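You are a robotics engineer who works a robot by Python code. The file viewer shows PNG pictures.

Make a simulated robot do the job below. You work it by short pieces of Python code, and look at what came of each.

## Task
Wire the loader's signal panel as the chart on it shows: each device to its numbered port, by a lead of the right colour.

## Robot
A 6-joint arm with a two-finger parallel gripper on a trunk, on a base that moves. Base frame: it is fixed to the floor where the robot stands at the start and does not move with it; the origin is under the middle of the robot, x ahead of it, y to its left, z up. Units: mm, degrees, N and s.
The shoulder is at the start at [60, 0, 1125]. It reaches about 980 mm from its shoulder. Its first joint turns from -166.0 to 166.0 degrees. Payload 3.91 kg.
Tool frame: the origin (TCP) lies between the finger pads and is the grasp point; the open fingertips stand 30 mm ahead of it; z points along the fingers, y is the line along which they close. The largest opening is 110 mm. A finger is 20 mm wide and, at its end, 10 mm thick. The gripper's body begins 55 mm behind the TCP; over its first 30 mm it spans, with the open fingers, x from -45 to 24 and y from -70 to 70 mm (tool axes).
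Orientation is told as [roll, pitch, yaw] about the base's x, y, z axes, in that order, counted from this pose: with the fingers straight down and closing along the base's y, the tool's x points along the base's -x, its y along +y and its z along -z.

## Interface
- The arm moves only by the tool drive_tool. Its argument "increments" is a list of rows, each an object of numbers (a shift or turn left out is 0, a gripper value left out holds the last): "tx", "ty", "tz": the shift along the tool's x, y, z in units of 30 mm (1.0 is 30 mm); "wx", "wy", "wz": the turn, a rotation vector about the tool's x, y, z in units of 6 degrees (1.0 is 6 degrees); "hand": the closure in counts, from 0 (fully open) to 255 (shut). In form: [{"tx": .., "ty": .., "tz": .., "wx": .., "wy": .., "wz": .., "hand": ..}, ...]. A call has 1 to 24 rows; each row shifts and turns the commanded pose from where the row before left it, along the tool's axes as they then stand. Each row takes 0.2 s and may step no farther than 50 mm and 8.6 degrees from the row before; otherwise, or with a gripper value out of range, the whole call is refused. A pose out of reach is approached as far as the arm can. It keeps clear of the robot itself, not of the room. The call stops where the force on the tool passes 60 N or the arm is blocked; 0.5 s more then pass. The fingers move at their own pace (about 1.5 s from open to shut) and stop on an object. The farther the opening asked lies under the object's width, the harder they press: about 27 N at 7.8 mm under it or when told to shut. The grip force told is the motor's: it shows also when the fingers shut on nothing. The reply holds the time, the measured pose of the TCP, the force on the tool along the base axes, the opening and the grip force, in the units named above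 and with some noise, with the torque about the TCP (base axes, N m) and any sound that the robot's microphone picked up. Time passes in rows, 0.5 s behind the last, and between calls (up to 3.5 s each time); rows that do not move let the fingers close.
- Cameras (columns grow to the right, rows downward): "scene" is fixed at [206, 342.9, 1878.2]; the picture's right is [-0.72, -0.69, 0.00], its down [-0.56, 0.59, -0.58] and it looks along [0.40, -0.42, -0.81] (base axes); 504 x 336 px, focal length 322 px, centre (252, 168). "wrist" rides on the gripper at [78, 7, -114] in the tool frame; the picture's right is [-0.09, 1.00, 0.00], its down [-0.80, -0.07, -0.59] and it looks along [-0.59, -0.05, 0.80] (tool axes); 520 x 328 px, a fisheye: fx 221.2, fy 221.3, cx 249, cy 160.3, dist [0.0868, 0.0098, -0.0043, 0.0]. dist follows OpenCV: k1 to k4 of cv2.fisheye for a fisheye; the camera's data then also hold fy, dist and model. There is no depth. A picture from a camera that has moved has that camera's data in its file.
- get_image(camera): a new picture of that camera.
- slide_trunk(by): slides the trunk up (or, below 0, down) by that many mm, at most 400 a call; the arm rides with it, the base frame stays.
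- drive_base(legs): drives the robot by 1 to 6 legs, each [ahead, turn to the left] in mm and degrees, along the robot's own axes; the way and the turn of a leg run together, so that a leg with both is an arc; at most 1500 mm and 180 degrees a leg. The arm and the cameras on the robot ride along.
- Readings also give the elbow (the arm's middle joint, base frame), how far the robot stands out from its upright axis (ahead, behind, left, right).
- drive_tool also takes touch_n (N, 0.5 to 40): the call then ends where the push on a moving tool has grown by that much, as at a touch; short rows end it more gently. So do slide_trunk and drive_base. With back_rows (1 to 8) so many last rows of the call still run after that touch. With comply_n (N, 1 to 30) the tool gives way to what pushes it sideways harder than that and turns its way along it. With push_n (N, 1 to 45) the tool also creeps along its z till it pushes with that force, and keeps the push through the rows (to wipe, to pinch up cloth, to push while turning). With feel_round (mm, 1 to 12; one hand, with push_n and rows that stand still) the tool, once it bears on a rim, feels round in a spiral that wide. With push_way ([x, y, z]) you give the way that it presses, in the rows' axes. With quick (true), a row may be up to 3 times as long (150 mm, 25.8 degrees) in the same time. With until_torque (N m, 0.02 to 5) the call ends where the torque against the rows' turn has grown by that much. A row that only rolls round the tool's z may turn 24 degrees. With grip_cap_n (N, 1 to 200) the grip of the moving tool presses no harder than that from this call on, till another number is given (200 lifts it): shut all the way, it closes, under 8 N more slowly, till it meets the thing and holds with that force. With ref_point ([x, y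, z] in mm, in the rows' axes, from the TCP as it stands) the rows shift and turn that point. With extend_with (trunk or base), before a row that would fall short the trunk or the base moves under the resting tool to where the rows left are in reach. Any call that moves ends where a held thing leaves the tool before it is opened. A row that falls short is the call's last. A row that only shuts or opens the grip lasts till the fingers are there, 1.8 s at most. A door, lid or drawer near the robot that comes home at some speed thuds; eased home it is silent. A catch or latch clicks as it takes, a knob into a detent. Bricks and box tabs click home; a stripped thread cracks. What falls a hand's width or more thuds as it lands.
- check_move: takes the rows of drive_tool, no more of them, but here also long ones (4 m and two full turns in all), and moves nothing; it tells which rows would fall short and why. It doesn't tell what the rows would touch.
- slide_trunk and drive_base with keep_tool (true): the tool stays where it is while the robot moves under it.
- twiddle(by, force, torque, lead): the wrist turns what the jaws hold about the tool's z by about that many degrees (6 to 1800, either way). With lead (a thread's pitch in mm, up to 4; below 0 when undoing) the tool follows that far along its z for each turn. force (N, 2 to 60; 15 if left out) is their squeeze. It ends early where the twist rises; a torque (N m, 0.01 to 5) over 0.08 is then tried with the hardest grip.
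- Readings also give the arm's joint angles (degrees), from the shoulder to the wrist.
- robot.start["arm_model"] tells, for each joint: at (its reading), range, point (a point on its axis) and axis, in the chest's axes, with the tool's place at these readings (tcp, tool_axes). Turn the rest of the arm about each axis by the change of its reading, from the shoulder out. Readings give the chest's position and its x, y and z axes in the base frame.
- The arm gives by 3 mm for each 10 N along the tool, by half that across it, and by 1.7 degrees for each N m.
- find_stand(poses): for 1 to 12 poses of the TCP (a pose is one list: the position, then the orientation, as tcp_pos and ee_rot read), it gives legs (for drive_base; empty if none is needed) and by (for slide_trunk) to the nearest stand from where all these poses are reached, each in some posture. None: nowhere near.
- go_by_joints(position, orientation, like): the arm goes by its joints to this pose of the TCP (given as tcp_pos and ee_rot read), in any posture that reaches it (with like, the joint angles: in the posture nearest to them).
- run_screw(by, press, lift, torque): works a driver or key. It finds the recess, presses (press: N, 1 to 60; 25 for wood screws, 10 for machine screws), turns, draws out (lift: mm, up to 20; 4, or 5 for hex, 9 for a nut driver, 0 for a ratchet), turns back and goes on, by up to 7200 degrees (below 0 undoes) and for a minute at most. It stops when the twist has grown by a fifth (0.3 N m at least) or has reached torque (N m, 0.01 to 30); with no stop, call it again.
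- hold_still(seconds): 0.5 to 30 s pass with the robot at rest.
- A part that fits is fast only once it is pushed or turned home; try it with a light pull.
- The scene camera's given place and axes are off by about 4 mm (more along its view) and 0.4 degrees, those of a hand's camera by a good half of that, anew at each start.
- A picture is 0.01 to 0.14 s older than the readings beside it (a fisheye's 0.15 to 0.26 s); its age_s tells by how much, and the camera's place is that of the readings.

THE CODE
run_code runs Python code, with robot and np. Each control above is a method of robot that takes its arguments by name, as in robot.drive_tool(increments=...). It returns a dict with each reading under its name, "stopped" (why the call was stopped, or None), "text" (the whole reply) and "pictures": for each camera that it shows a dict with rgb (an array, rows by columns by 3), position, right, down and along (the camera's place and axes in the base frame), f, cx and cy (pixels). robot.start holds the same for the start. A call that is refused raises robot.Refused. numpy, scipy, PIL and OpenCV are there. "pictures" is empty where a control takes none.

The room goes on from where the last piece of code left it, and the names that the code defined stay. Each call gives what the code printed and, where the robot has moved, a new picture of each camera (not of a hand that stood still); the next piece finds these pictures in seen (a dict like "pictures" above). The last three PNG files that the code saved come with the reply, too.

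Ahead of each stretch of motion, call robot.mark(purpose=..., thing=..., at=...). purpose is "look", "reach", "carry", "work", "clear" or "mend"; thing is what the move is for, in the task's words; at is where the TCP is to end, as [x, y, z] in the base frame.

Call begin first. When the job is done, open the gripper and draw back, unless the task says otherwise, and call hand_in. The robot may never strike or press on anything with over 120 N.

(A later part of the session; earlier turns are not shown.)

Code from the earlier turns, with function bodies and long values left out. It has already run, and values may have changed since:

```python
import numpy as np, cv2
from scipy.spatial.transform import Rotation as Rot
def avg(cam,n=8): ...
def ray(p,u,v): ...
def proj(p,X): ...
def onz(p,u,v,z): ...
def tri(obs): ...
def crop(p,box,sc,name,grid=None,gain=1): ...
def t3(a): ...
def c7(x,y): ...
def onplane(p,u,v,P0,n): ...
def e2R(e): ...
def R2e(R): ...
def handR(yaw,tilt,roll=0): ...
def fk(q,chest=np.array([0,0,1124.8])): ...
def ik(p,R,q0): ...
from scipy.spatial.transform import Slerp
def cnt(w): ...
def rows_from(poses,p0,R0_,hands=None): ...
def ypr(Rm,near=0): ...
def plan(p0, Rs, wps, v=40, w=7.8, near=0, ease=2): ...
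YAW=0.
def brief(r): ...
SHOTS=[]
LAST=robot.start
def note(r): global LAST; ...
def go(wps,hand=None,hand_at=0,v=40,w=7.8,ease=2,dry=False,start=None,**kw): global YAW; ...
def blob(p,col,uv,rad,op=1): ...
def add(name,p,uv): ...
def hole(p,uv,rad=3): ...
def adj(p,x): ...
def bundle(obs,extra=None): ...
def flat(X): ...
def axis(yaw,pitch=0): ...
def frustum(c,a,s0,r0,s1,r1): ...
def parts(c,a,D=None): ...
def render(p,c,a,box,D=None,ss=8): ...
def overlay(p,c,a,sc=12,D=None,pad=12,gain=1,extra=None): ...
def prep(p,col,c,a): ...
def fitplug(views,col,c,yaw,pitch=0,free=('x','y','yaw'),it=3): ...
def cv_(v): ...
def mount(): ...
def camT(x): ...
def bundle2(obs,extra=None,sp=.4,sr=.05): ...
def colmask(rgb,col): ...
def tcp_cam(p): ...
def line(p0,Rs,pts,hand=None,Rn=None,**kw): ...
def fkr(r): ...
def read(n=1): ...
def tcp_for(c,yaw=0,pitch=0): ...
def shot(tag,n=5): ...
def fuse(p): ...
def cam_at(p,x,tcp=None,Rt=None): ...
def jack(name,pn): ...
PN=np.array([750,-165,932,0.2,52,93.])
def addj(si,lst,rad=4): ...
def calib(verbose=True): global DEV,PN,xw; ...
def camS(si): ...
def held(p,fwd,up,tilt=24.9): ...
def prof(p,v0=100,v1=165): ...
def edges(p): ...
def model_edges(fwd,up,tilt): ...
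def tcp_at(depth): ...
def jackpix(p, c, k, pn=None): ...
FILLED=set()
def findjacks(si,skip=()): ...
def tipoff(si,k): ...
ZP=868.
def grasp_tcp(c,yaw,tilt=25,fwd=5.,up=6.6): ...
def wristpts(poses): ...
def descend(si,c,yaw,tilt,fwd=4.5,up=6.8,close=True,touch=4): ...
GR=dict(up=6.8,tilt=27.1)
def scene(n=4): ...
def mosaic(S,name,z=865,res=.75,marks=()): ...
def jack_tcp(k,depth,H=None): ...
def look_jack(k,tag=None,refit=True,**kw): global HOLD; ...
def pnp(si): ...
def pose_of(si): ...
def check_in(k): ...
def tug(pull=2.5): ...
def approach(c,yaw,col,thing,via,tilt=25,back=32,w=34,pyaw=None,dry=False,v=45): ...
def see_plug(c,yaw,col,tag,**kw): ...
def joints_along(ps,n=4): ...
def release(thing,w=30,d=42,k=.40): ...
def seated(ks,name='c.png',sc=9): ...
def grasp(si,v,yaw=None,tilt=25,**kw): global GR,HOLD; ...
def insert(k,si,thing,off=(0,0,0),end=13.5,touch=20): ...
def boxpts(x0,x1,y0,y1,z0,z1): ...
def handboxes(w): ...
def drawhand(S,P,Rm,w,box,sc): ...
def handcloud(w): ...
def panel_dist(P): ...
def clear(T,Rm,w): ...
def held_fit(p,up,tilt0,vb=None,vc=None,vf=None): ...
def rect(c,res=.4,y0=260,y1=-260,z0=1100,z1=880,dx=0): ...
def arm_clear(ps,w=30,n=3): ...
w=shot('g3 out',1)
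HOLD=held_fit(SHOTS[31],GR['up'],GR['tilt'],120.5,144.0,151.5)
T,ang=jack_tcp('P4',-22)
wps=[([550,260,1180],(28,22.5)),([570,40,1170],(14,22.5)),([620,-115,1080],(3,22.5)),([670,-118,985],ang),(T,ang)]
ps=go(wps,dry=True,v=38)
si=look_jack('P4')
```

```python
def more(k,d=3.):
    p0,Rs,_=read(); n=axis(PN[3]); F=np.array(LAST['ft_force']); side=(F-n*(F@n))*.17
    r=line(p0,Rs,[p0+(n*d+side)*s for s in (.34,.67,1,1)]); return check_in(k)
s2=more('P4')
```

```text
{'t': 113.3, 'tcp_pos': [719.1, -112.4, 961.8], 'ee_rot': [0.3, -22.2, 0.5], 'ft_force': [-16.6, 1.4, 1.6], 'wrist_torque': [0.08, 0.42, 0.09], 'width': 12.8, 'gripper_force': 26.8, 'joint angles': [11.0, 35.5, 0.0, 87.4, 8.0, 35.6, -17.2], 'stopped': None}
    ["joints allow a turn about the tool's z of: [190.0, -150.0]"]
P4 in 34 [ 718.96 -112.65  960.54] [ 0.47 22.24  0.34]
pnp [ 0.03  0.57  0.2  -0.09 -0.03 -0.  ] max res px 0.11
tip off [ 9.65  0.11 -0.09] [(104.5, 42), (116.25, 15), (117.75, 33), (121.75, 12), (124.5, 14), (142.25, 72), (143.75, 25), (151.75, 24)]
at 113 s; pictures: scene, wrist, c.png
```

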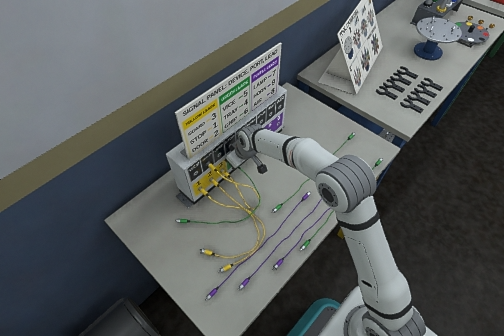

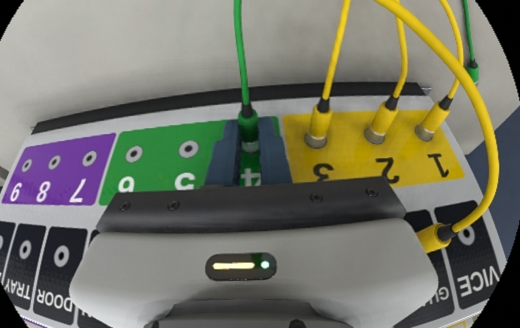

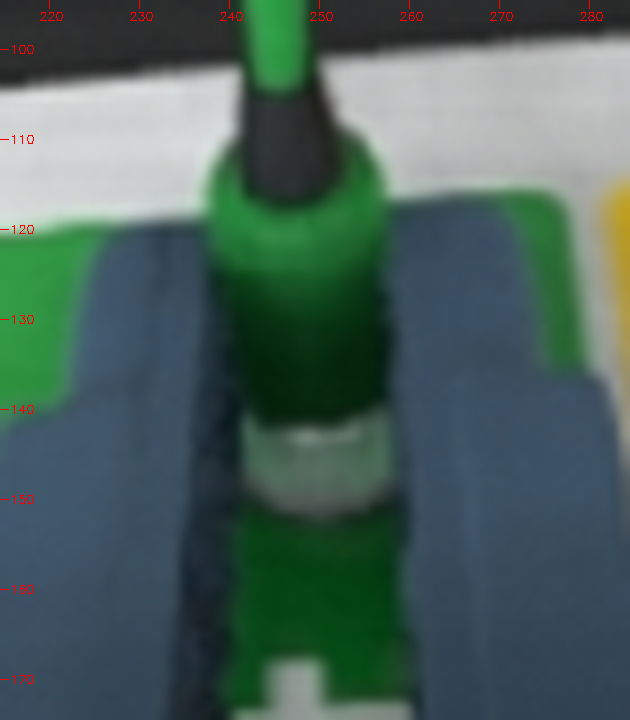

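```python
FILLED.add('P4')
def descend(si,c,yaw,tilt,fwd=4.5,up=7.,close=True,touch=3):
    # go down round the plug till the fingertips meet the table, then shut
    p=SHOTS[si]; p0,Rs=p['tcp'],p['R']; Rg=handR(yaw,tilt); Tg=grasp_tcp(c,yaw,tilt,fwd,up)
    mid=Tg+[0,0,7]; pts=[p0+(mid-p0)*s for s in (.2,.47,.74,1)]+[Tg+[0,0,d] for d in (4,2,.8,-.4,-1.4,-2.4,-3.4,-4.2)]
    Rr=Slerp([0,1],Rot.from_matrix([Rs,Rg]))([.3,.6,.9]+[1]*9).as_matrix()
    r=note(robot.drive_tool(increments=rows_from(list(zip(pts,Rr)),p0,Rs),touch_n=touch)); brief(r)
    pp,Rp,_=read(); low=(pp+Rp@[10.3,0,30])[2]; print('target',Tg,'at',pp,'lowest corner',round(low,2))
    if close and np.linalg.norm((pp-Tg)[:2])<4 and low<863.3:
        r=note(robot.drive_tool(increments=[{'hand':255},{}])); brief(r)
    return r
def brief(r):
    print({k:r.get(k) for k in ['t','tcp_pos','ee_rot','ft_force','width','gripper_force','joint angles']},(r['stopped'] or '')[:60],[l for l in r['text'].split('\n') if l.startswith('heard')])
release('green lead in port 4')
seated(['P4','P3'])
si,v=approach([521,-109,ZP],90,'g','second green lead, left plug',[([620,-140,1030],(25,24)),([540,-130,980],(75,25))])
```

```text
{'t': 115.3, 'tcp_pos': [700.7, -113.1, 997.3], 'ee_rot': [0.1, -23.5, 0.5], 'ft_force': [-0.4, 0.5, 0.6], 'width': 30.5, 'gripper_force': 0.0, 'joint angles': [11.6, 30.2, 0.0, 90.7, 8.4, 36.6, -17.9]}  []
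seated 35 [ 700.1  -113.34  996.81] [ 0.49 23.41  0.2 ]
pnp [ 1.12  2.01 -2.18  0.04 -0.    0.02] max res px 0.75
13 rows every row is in reach
{'t': 118.4, 'tcp_pos': [523.5, -128.0, 923.1], 'ee_rot': [0.1, -25.0, 90.0], 'ft_force': [-0.6, -1.4, -0.1], 'width': 34.3, 'gripper_force': 0.0, 'joint angles': [24.9, 28.7, 0.0, 107.1, 26.8, 58.3, -131.9]}  []
second green lead, left plug 36 [ 522.85 -128.2   923.71] [89.93 25.02  0.05]
{'x': 519.61, 'y': -120.26, 'z': 868.0, 'yaw': 86.42, 'pitch': 0.0, 'L': 24.0, 'r': 7.0, 'rms': 0.19}
at 118 s; pictures: scene, wrist, c.png, a.png, b.png
```

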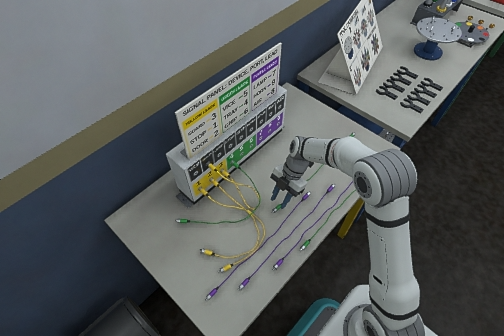

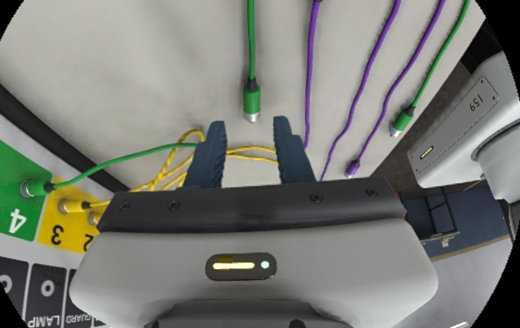

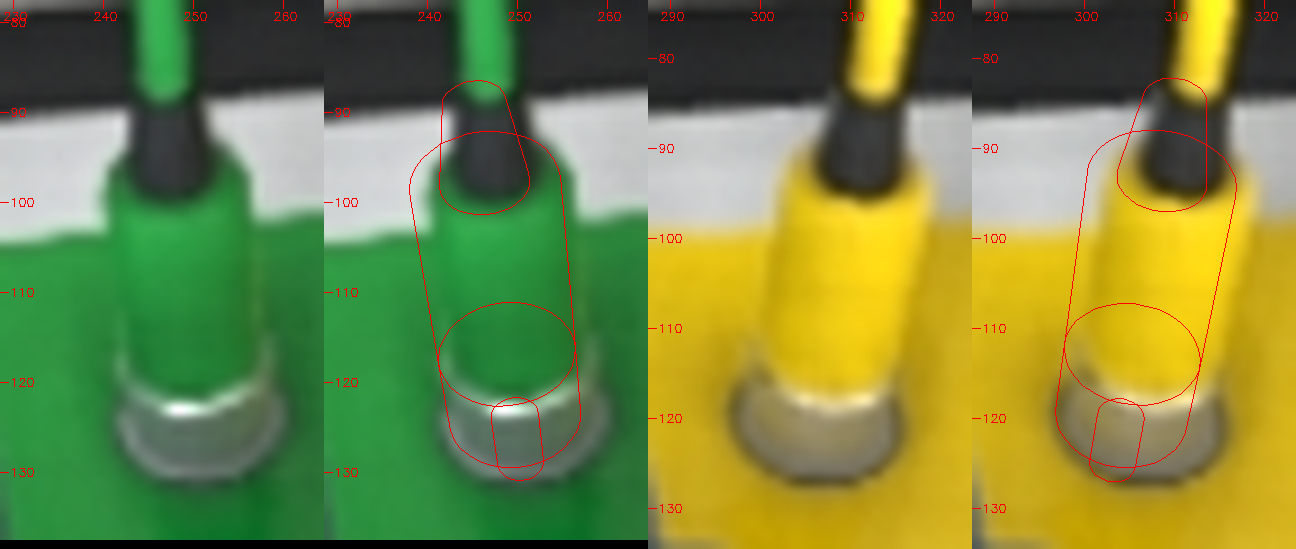

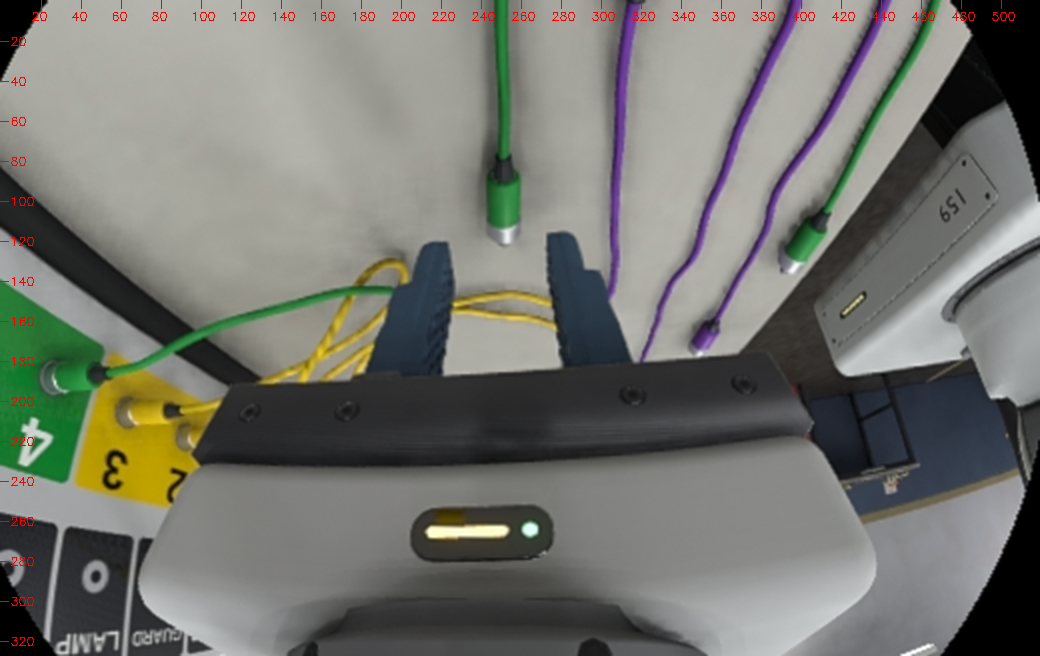

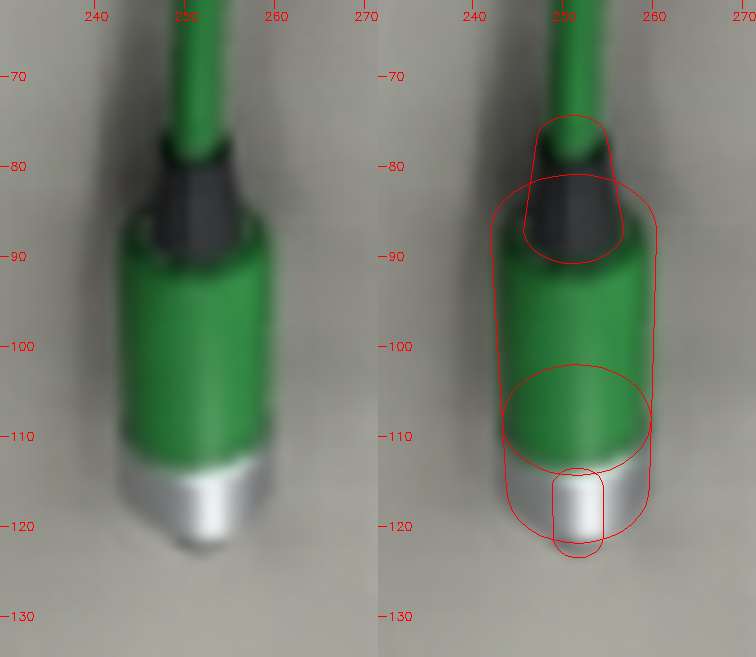

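```python
def grasp(si,v,yaw=None,tilt=25,**kw):
    global GR,HOLD
    r=descend(si,cv_(v)[0],v['yaw'] if yaw is None else yaw,tilt,**kw)
    w=shot('closed',2); print(edges(w)); crop(w,(215,95,285,175),9,'c.png',10,1.3)
    GR=dict(up=6.0,tilt=ypr(w['R'],YAW)[1]); c,a=held(None,4.8,6.0,GR['tilt']); HOLD=dict(c=c,a=a,tilt=GR['tilt'])
    return 11.5<r['width']<13.6
def carry(k,thing,via,v=40,w=8.,**kw):
    T,ang=jack_tcp(k,-22); wps=via+[(T,ang)]
    ps=go(wps,dry=True,v=v,w=w); m=min(clear(p,Rm,14)[0] for p,Rm in ps); print('min clearance',m); assert m>8
    robot.mark(purpose='carry',thing=thing,at=[float(x) for x in jack_tcp(k,7)[0]])
    r=go(wps,v=v,w=w); return look_jack(k,**kw)
ok=grasp(si,v); print(ok)
if ok:
    si=carry('P5','second green lead to port 5',[([530,-135,950],(78,25)),([600,-170,1000],(35,25)),([660,-168,975],(6,25))])
```

```text
{'t': 121.4, 'tcp_pos': [520.1, -128.5, 891.0], 'ee_rot': [0.2, -25.1, 86.5], 'ft_force': [-1.4, 0.3, 0.4], 'width': 34.3, 'gripper_force': 0.0, 'joint angles': [25.4, 31.0, 0.0, 109.5, 29.4, 53.3, -132.5]} stopped in row 12: the force on the tool changed by as much  []
target [ 519.13 -127.95  892.61] at [ 519.3  -129.06  891.64] lowest corner 860.11
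{'t': 122.3, 'tcp_pos': [520.3, -128.6, 891.0], 'ee_rot': [0.2, -25.1, 86.5], 'ft_force': [-0.1, -0.6, 0.1], 'width': 12.1, 'gripper_force': 26.9, 'joint angles': [25.4, 31.0, 0.0, 109.5, 29.4, 53.3, -132.5]}  []
closed 37 [ 519.63 -128.78  891.73] [86.48 25.11  0.12]
[(114.5, 44), (116.0, 15), (126.5, 25), (128.5, 16), (130.25, 13), (148.0, 67)]
True
14 rows every row is in reach
min clearance 38.0
{'t': 125.6, 'tcp_pos': [685.0, -165.1, 959.4], 'ee_rot': [-0.2, -25.1, 0.7], 'ft_force': [0.4, 0.9, -0.9], 'width': 12.0, 'gripper_force': 26.9, 'joint angles': [17.1, 31.8, 0.0, 94.8, 14.6, 30.2, -28.9]}  []
P5 pre 38 [ 684.49 -165.41  959.68] [ 0.72 25.08 -0.17]
pnp [ 0.11 -0.51 -0.54  0.    0.02  0.02] max res px 0.06
pnp [ 0.11 -0.51 -0.54  0.    0.02  0.02] max res px 0.06
jacks ['P6', 'P7', 'P8', 'P9', 'D9']
[(112.75, 26), (125.25, 36), (127.75, 26), (146.5, 84), (148.75, 30), (154.0, 28), (156.5, 62), (161.0, 39)]
edges 125.25 146.5 154.0 model [125.17 147.21 153.77] fwd,tilt [ 7.63 24.95]
tip off [-20.87  -1.62  -0.1 ]
at 126 s; pictures: scene, wrist, c.png, a.png, b.png
```

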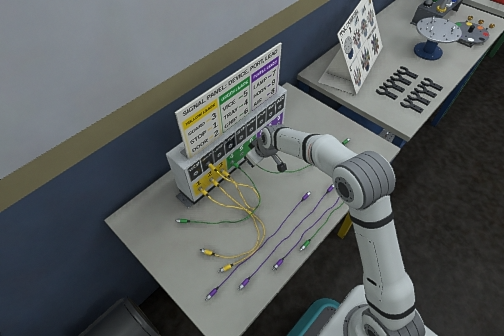

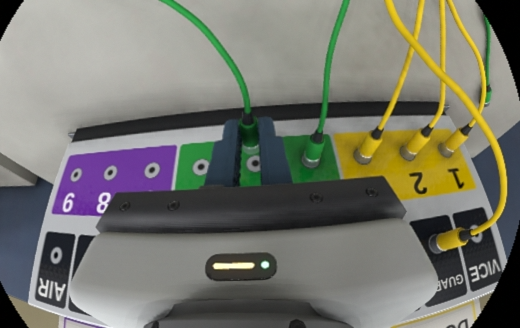

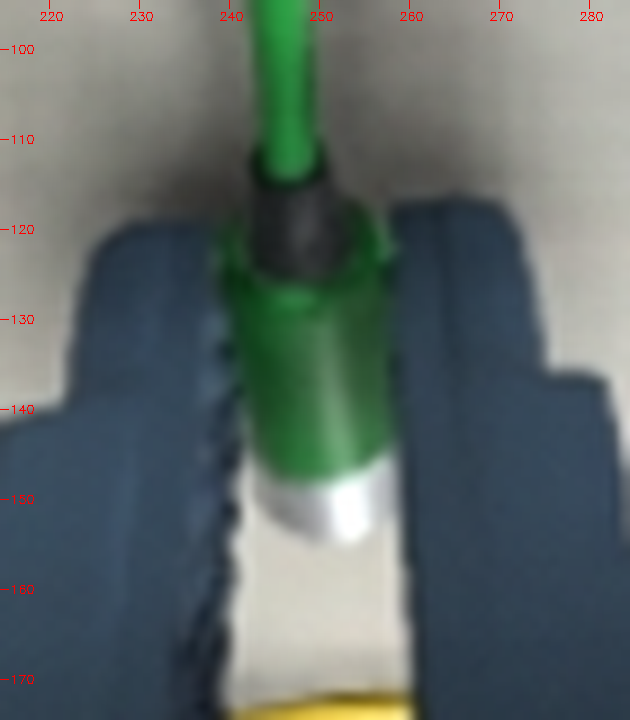

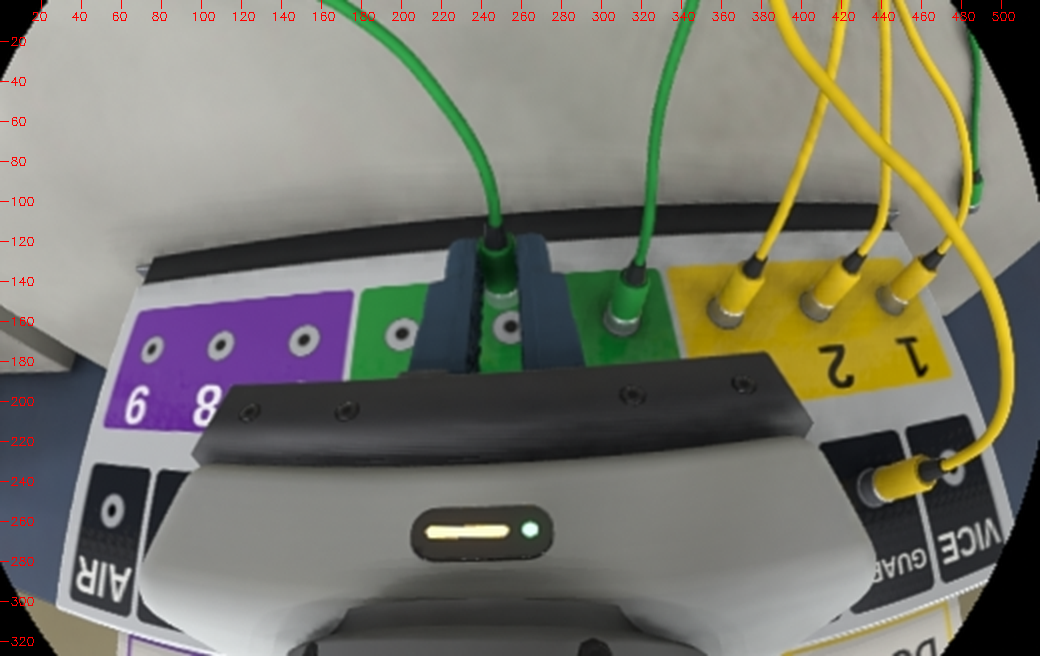

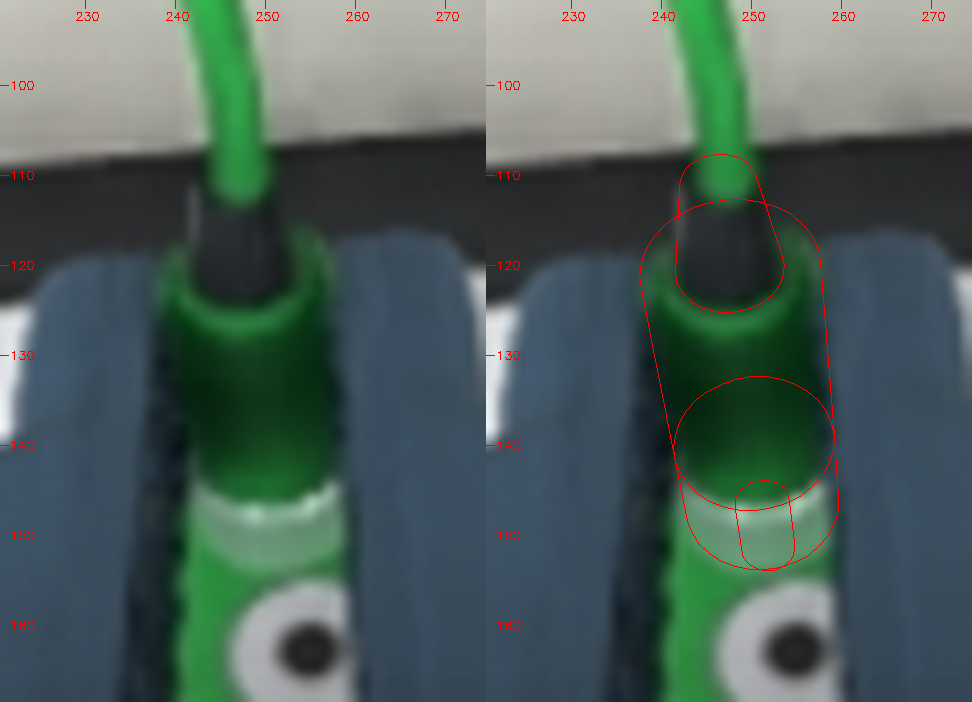

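```python
def plug_in(k,si,thing,end=14.3,**kw):
    snap,r=insert(k,si,thing,end=end,**kw); s2=check_in(k); f=-np.dot(r['ft_force'],axis(PN[3]))
    print('snap',snap,'push',round(f,1)); 
    if snap: FILLED.add(k)
    mosaic(scene(),'a.png'); return snap,f
plug_in('P5',si,'second green lead into port 5')
```

```text
{'t': 129.5, 'tcp_pos': [712.8, -163.1, 959.7], 'ee_rot': [-0.2, -24.4, 0.5], 'ft_force': [-6.7, -1.7, 1.7], 'width': 12.0, 'gripper_force': 27.1, 'joint angles': [16.0, 35.4, 0.0, 88.2, 11.8, 33.4, -25.1]} stopped in row 16: the force on the tool changed by as much  ['heard: snap']
P5 in 39 [ 712.9  -163.75  960.03] [ 0.59 24.4  -0.29]
pnp [ 0.71 -0.09 -0.45 -0.   -0.01  0.04] max res px 0.07
tip off [ 7.85  0.29 -0.13] [(112.25, 39), (123.25, 12), (125.0, 34), (127.25, 26), (146.5, 97), (149.25, 50), (156.0, 32)]
snap True push 6.7
at 129 s; pictures: scene, wrist, c.png, a.png
```

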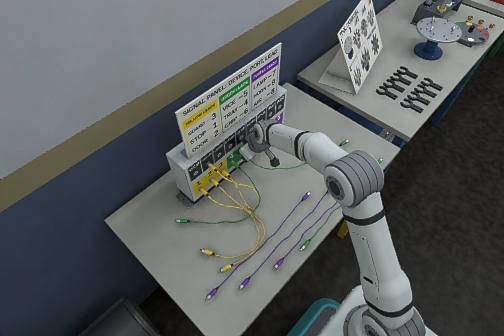

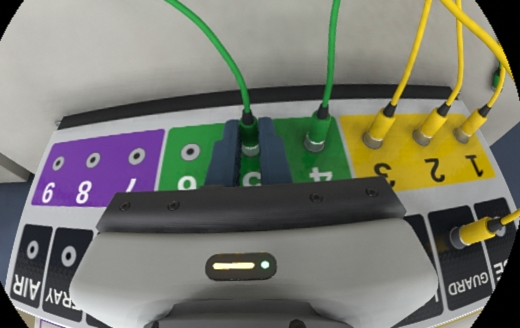

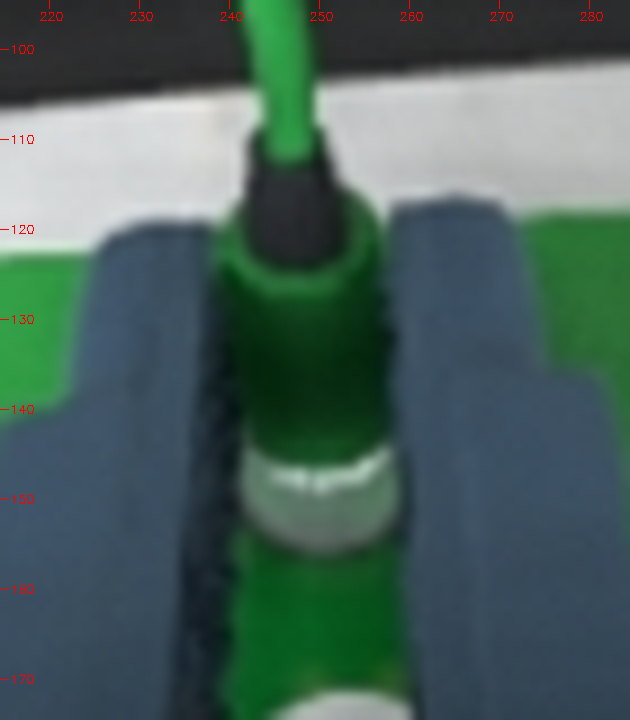

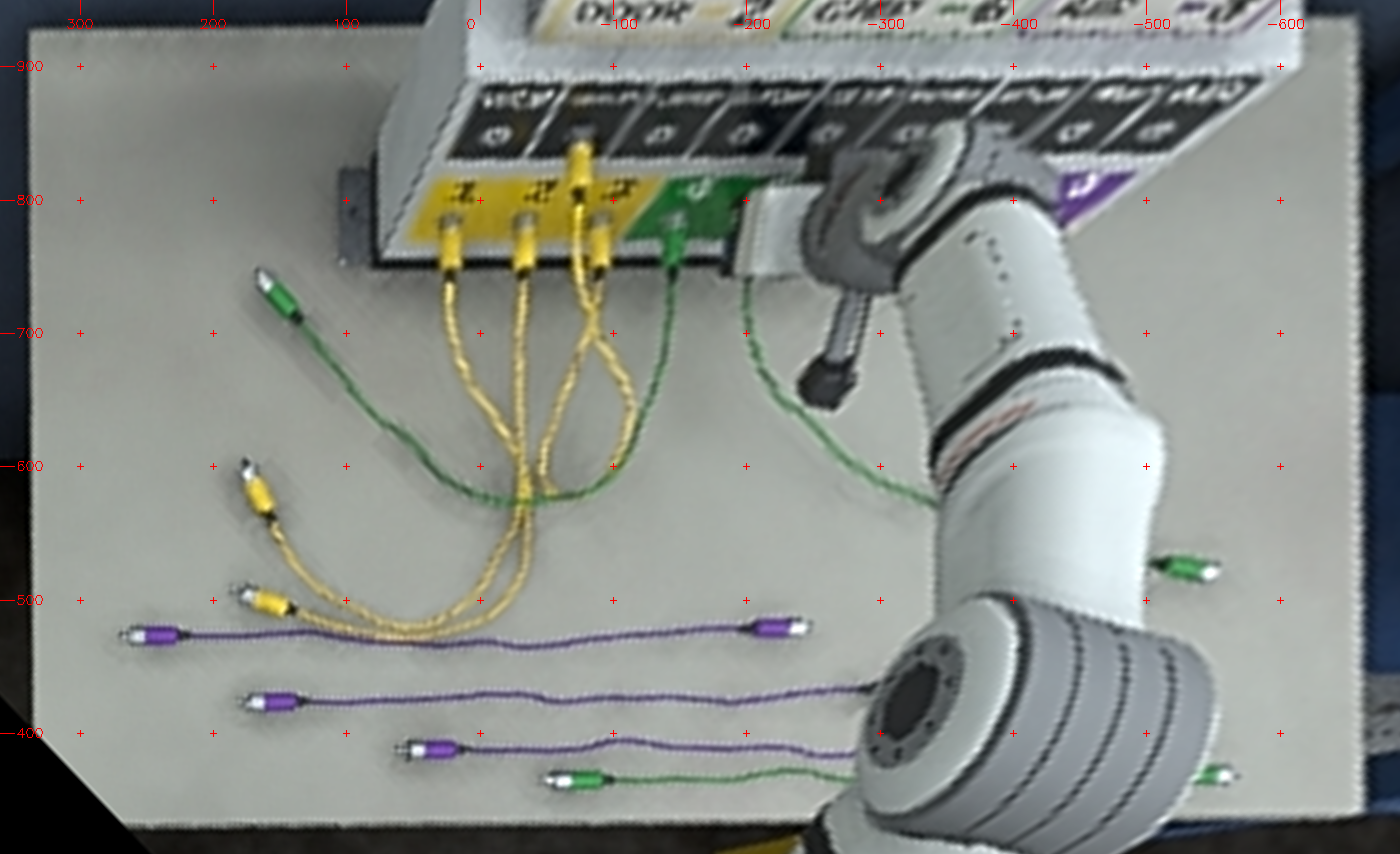

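```python
release('green lead in port 5')
seated(['P5','P4'])
si,v=approach([524,-526,ZP],-97,'g','second green lead, other plug',[([630,-270,1010],(-25,25)),([545,-460,970],(-80,25))])
```

```text
{'t': 131.3, 'tcp_pos': [695.3, -162.7, 996.0], 'ee_rot': [-0.1, -25.0, 0.8], 'ft_force': [-0.4, -0.7, -0.5], 'width': 30.4, 'gripper_force': 0.1, 'joint angles': [16.6, 30.6, 0.0, 90.3, 12.5, 35.9, -26.2]}  []
seated 40 [ 695.47 -162.7   996.67] [ 0.91 24.9  -0.02]
pnp [ 1.25 -0.54 -0.91 -0.05 -0.02 -0.  ] max res px 0.07
14 rows every row is in reach
{'t': 134.4, 'tcp_pos': [523.8, -505.6, 920.9], 'ee_rot': [0.0, -24.9, -97.1], 'ft_force': [-0.6, 0.4, 0.2], 'width': 34.1, 'gripper_force': 0.0, 'joint angles': [41.5, 43.6, 0.0, 79.7, -29.0, 45.8, 74.0]}  []
second green lead, other plug 41 [ 523.35 -505.73  921.54] [-97.07  24.91   0.  ]
{'x': 523.14, 'y': -521.11, 'z': 868.0, 'yaw': -102.13, 'pitch': 0.0, 'L': 24.0, 'r': 7.0, 'rms': 0.2}
at 134 s; pictures: scene, wrist, c.png, a.png, b.png
```

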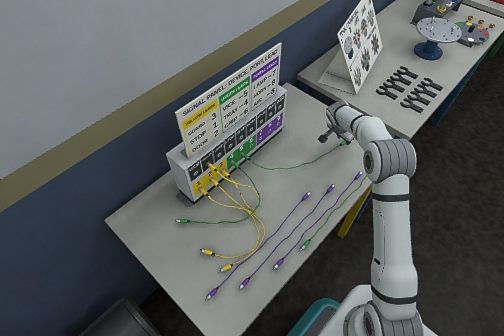

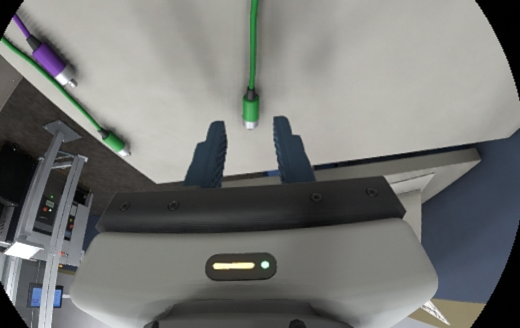

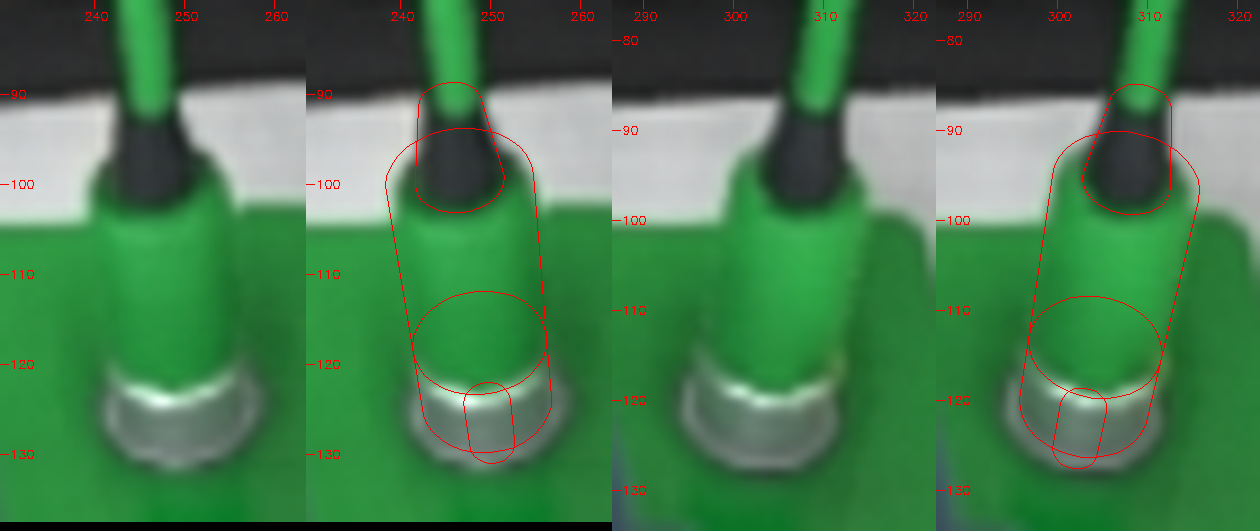

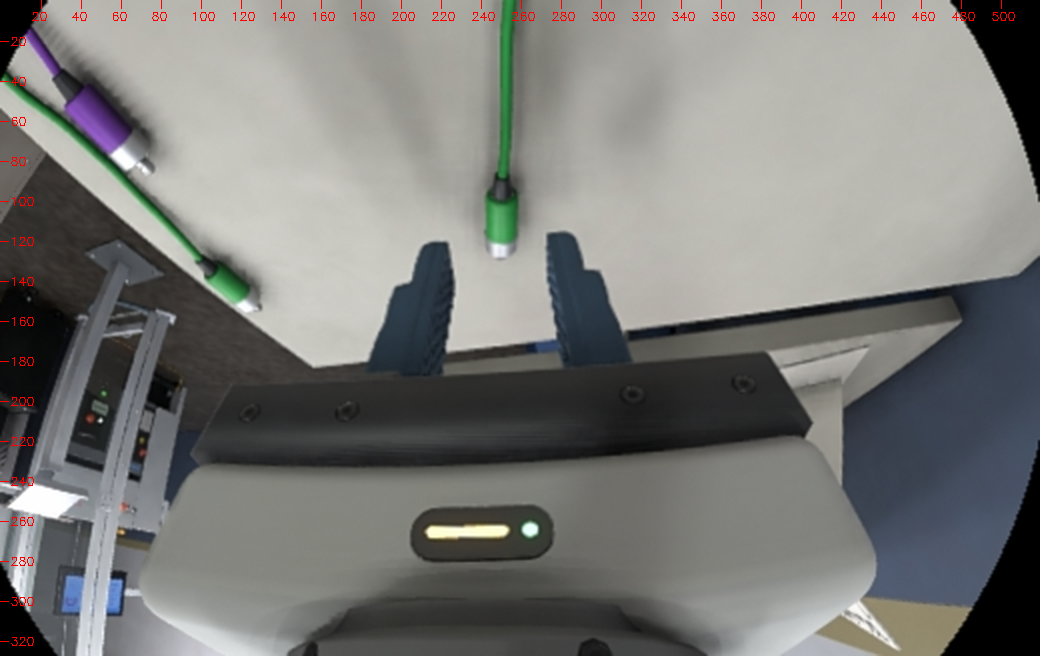

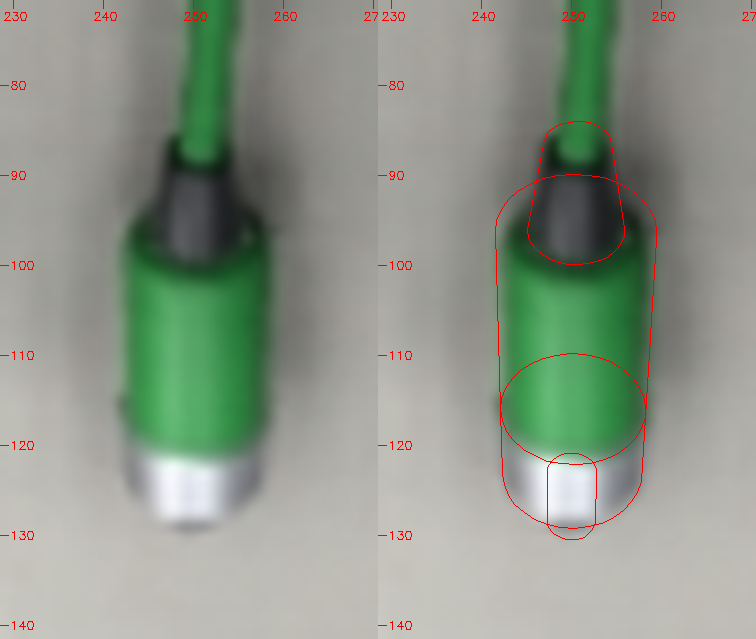

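```python
ok=grasp(si,v,fwd=3.2); print(ok)
if ok:
    si=carry('D1','second green lead to VICE',[([535,-485,960],(-92,25)),([585,-310,1070],(-52,25)),([615,-110,1115],(-20,25)),([650,35,1095],(-3,25))],v=42)
```

```text
{'t': 137.3, 'tcp_pos': [524.8, -513.7, 893.0], 'ee_rot': [0.0, -24.8, -101.9], 'ft_force': [0.8, -0.7, 0.7], 'width': 34.1, 'gripper_force': 0.1, 'joint angles': [41.6, 47.6, 0.0, 77.2, -30.3, 46.5, 79.8]} stopped in row 11: the force on the tool changed by as much  []
target [ 524.49 -514.85  892.61] at [ 524.98 -513.78  891.71] lowest corner 860.16
{'t': 138.2, 'tcp_pos': [523.7, -513.5, 890.7], 'ee_rot': [0.0, -24.8, -101.9], 'ft_force': [0.4, -0.1, 0.5], 'width': 12.7, 'gripper_force': 27.3, 'joint angles': [41.6, 47.5, 0.0, 77.4, -30.3, 46.5, 79.9]}  []
closed 42 [ 524.25 -513.14  891.54] [-101.95   24.85   -0.04]
[(112.0, 39), (113.75, 30), (123.5, 17), (127.25, 28), (146.75, 91), (153.5, 27)]
True
19 rows every row is in reach
min clearance 38.0
{'t': 142.5, 'tcp_pos': [687.6, 44.9, 1052.9], 'ee_rot': [-0.6, -24.8, 0.7], 'ft_force': [0.0, -0.6, 0.1], 'width': 12.7, 'gripper_force': 26.7, 'joint angles': [-4.8, 23.5, 0.0, 92.6, -3.6, 39.1, 6.5]}  []
D1 pre 43 [ 687.4    44.45 1052.65] [ 0.71 24.88 -0.57]
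pnp [ 0.06  0.8   0.99 -0.05  0.01  0.01] max res px 0.08
pnp [ 0.06  0.8   0.99 -0.05  0.01  0.01] max res px 0.08
jacks ['P6', 'P7', 'D1', 'D3', 'D4', 'D5', 'D6', 'D7']
[(110.75, 36), (126.0, 16), (146.25, 111), (148.25, 63), (153.25, 39), (155.75, 76), (161.25, 72)]
edges 126.0 146.25 153.25 model [125.81 146.97 153.17] fwd,tilt [ 7.67 26.85]
tip off [-15.49   0.48   0.89]
at 142 s; pictures: scene, wrist, c.png, a.png, b.png
```

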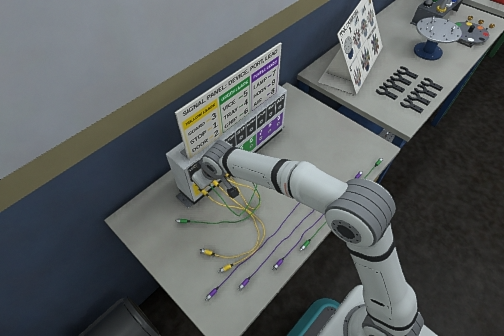

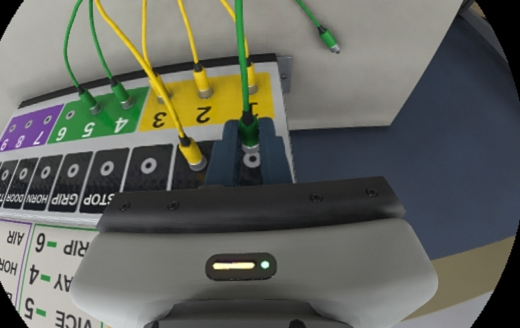

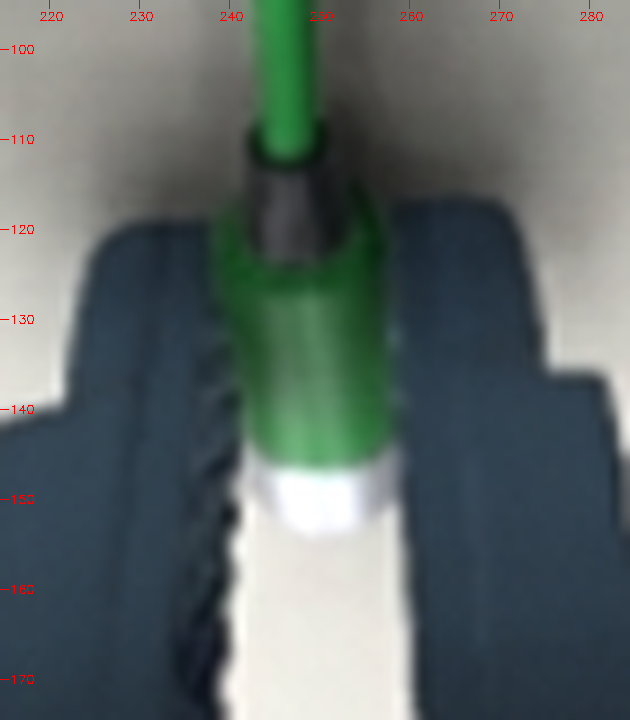

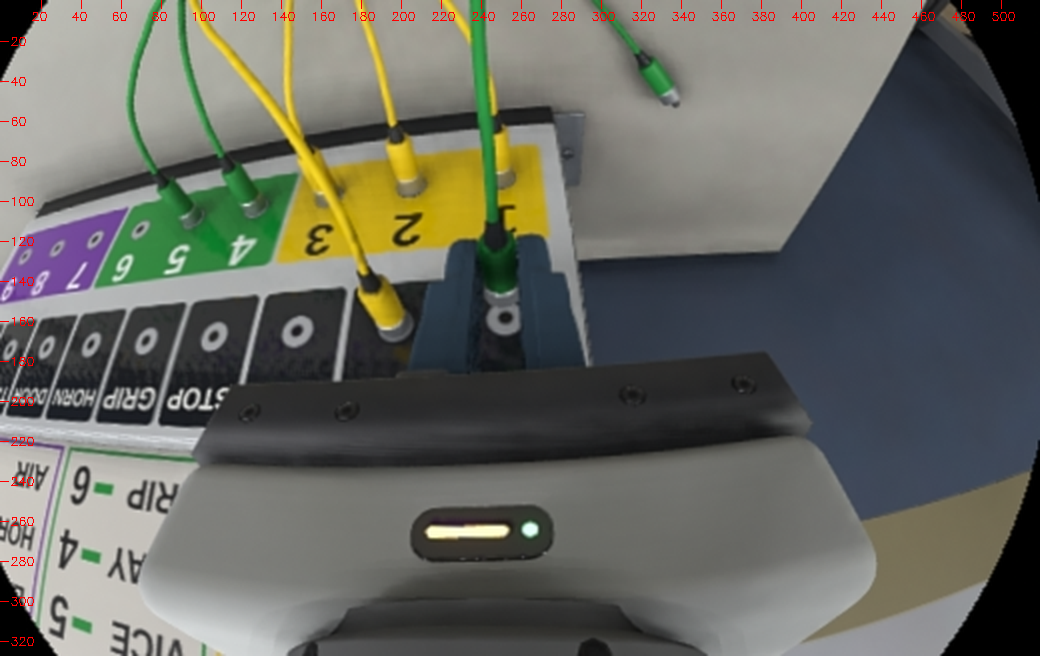

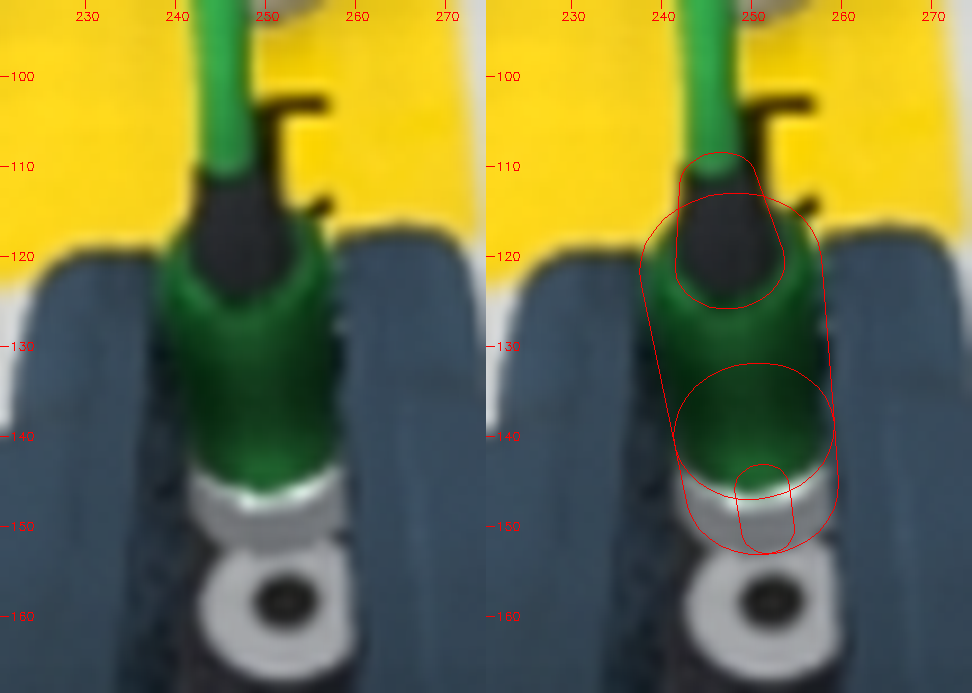

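```python
HOLD=held_fit(SHOTS[si],6.0,GR['tilt'],124.3,146.4,153.2); print(tipoff(si,'D1'))
plug_in('D1',si,'second green lead into VICE',end=14)
```

```text
edges 124.3 146.4 153.2 model [124.28 146.54 153.16] fwd,tilt [ 6.63 24.93]
[-16.51   0.48   1.89]
{'t': 145.6, 'tcp_pos': [702.6, 43.3, 1049.3], 'ee_rot': [0.1, -24.4, 0.4], 'ft_force': [-5.9, -0.7, 1.9], 'width': 12.6, 'gripper_force': 26.8, 'joint angles': [-4.4, 26.1, 0.0, 89.0, -2.4, 40.7, 5.5]} stopped in row 13: the force on the tool changed by as much  []
D1 in 44 [ 702.84   43.29 1049.19] [ 0.4  24.37  0.07]
pnp [0.37 0.59 0.21 0.02 0.   0.  ] max res px 0.07
tip off [-0.98 -0.64 -2.69] [(112.25, 37), (126.0, 19), (131.5, 15), (146.25, 108), (148.25, 73), (153.75, 63), (157.25, 63), (163.5, 73)]
snap False push 5.9
at 146 s; pictures: scene, wrist, c.png, a.png
```

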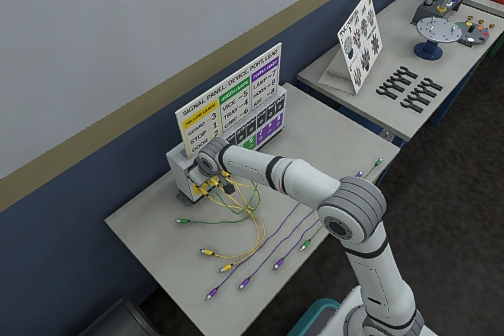

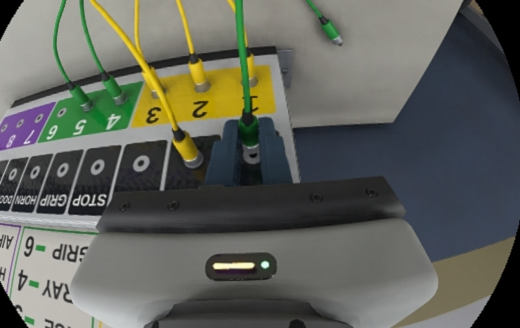

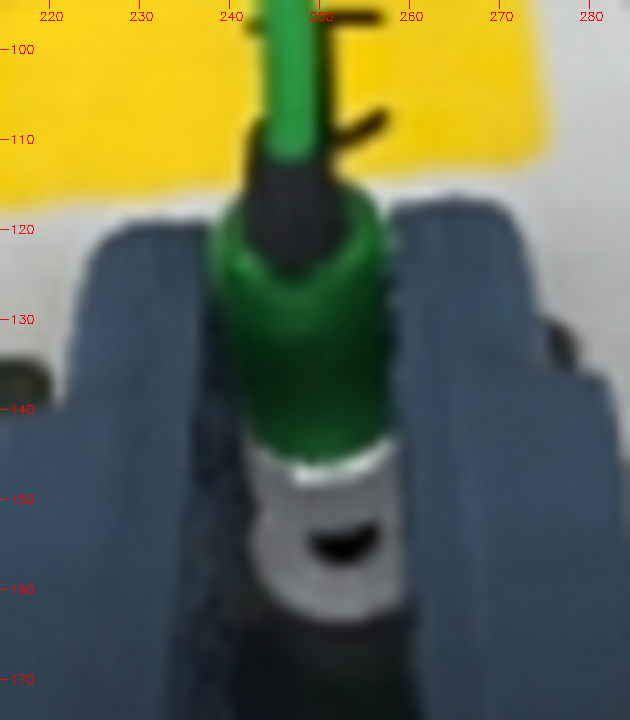

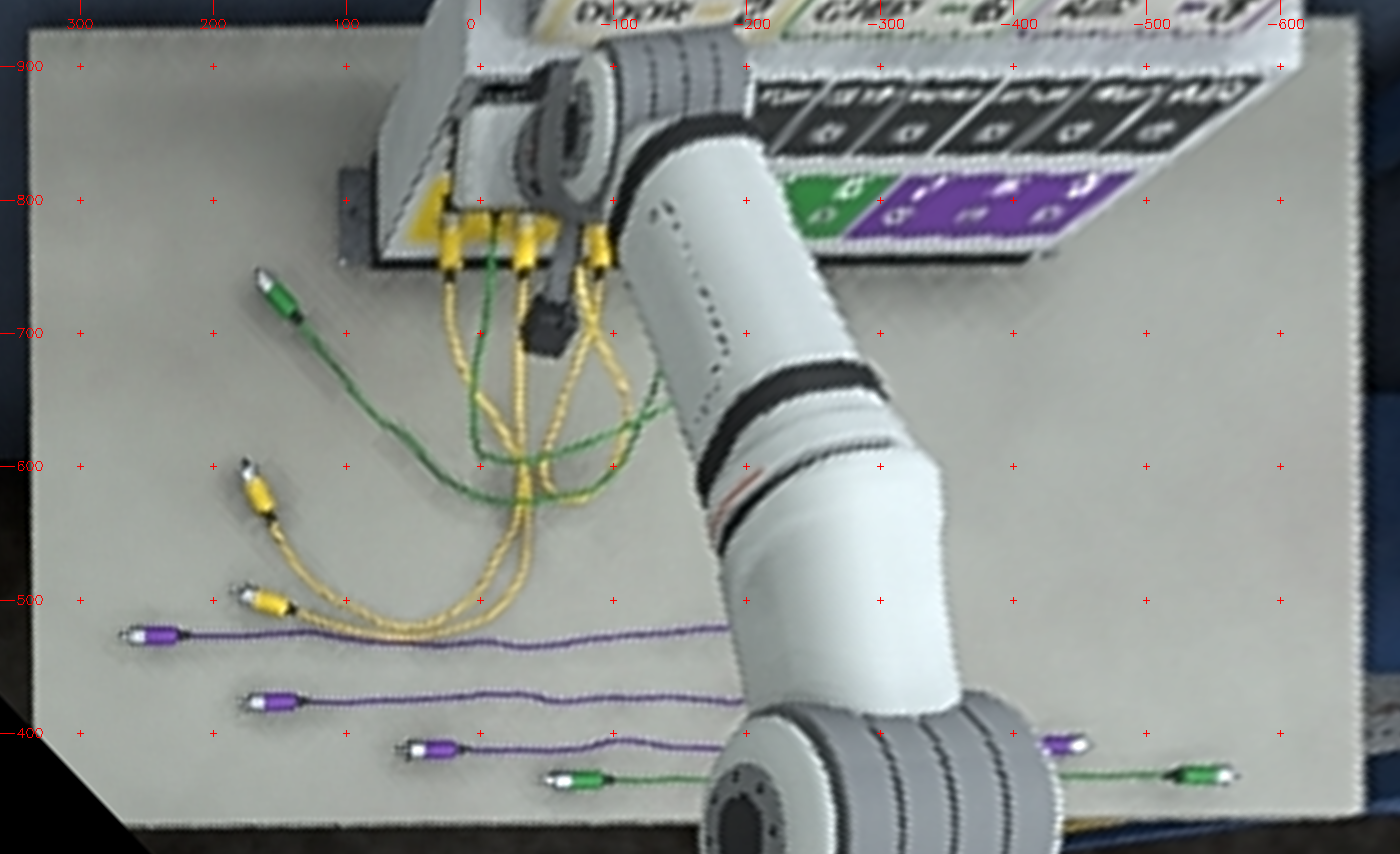

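```python
robot.mark(purpose='mend',thing='second green lead into VICE',at=[float(x) for x in jack_tcp('D1',7)[0]])
p0,Rs,_=read(); n=axis(PN[3])
r=line(p0,Rs,[p0-n*4,p0-n*6.5+[0,.3,1.5],p0-n*7+[0,.6,3.1],p0-n*7+[0,.6,3.1]])
si=look_jack('D1',vb=124.6,vc=146.4,vf=153.3)
```

```text
{'t': 146.4, 'tcp_pos': [698.8, 44.2, 1051.7], 'ee_rot': [0.1, -25.1, 0.4], 'ft_force': [-0.1, 0.8, -0.3], 'width': 12.6, 'gripper_force': 27.0, 'joint angles': [-4.5, 25.0, 0.0, 90.4, -2.6, 39.6, 5.8]}  []
D1 pre 45 [ 698.82   44.05 1051.97] [ 0.34 25.1   0.13]
pnp [ 0.57  0.74 -2.01 -0.09  0.01  0.07] max res px 0.5
pnp [ 0.57  0.74 -2.01 -0.09  0.01  0.07] max res px 0.5
jacks ['P6', 'P7', 'D1', 'D3', 'D4', 'D5', 'D6', 'D7']
[(114.25, 13), (115.5, 52), (125.75, 22), (146.25, 101), (148.25, 65), (153.75, 67), (158.25, 70), (164.25, 69)]
edges 124.6 146.4 153.3 model [124.55 146.67 153.24] fwd,tilt [ 6.86 25.14]
tip off [-4.25  0.27 -1.73]
at 146 s; pictures: scene, wrist, a.png, b.png
```

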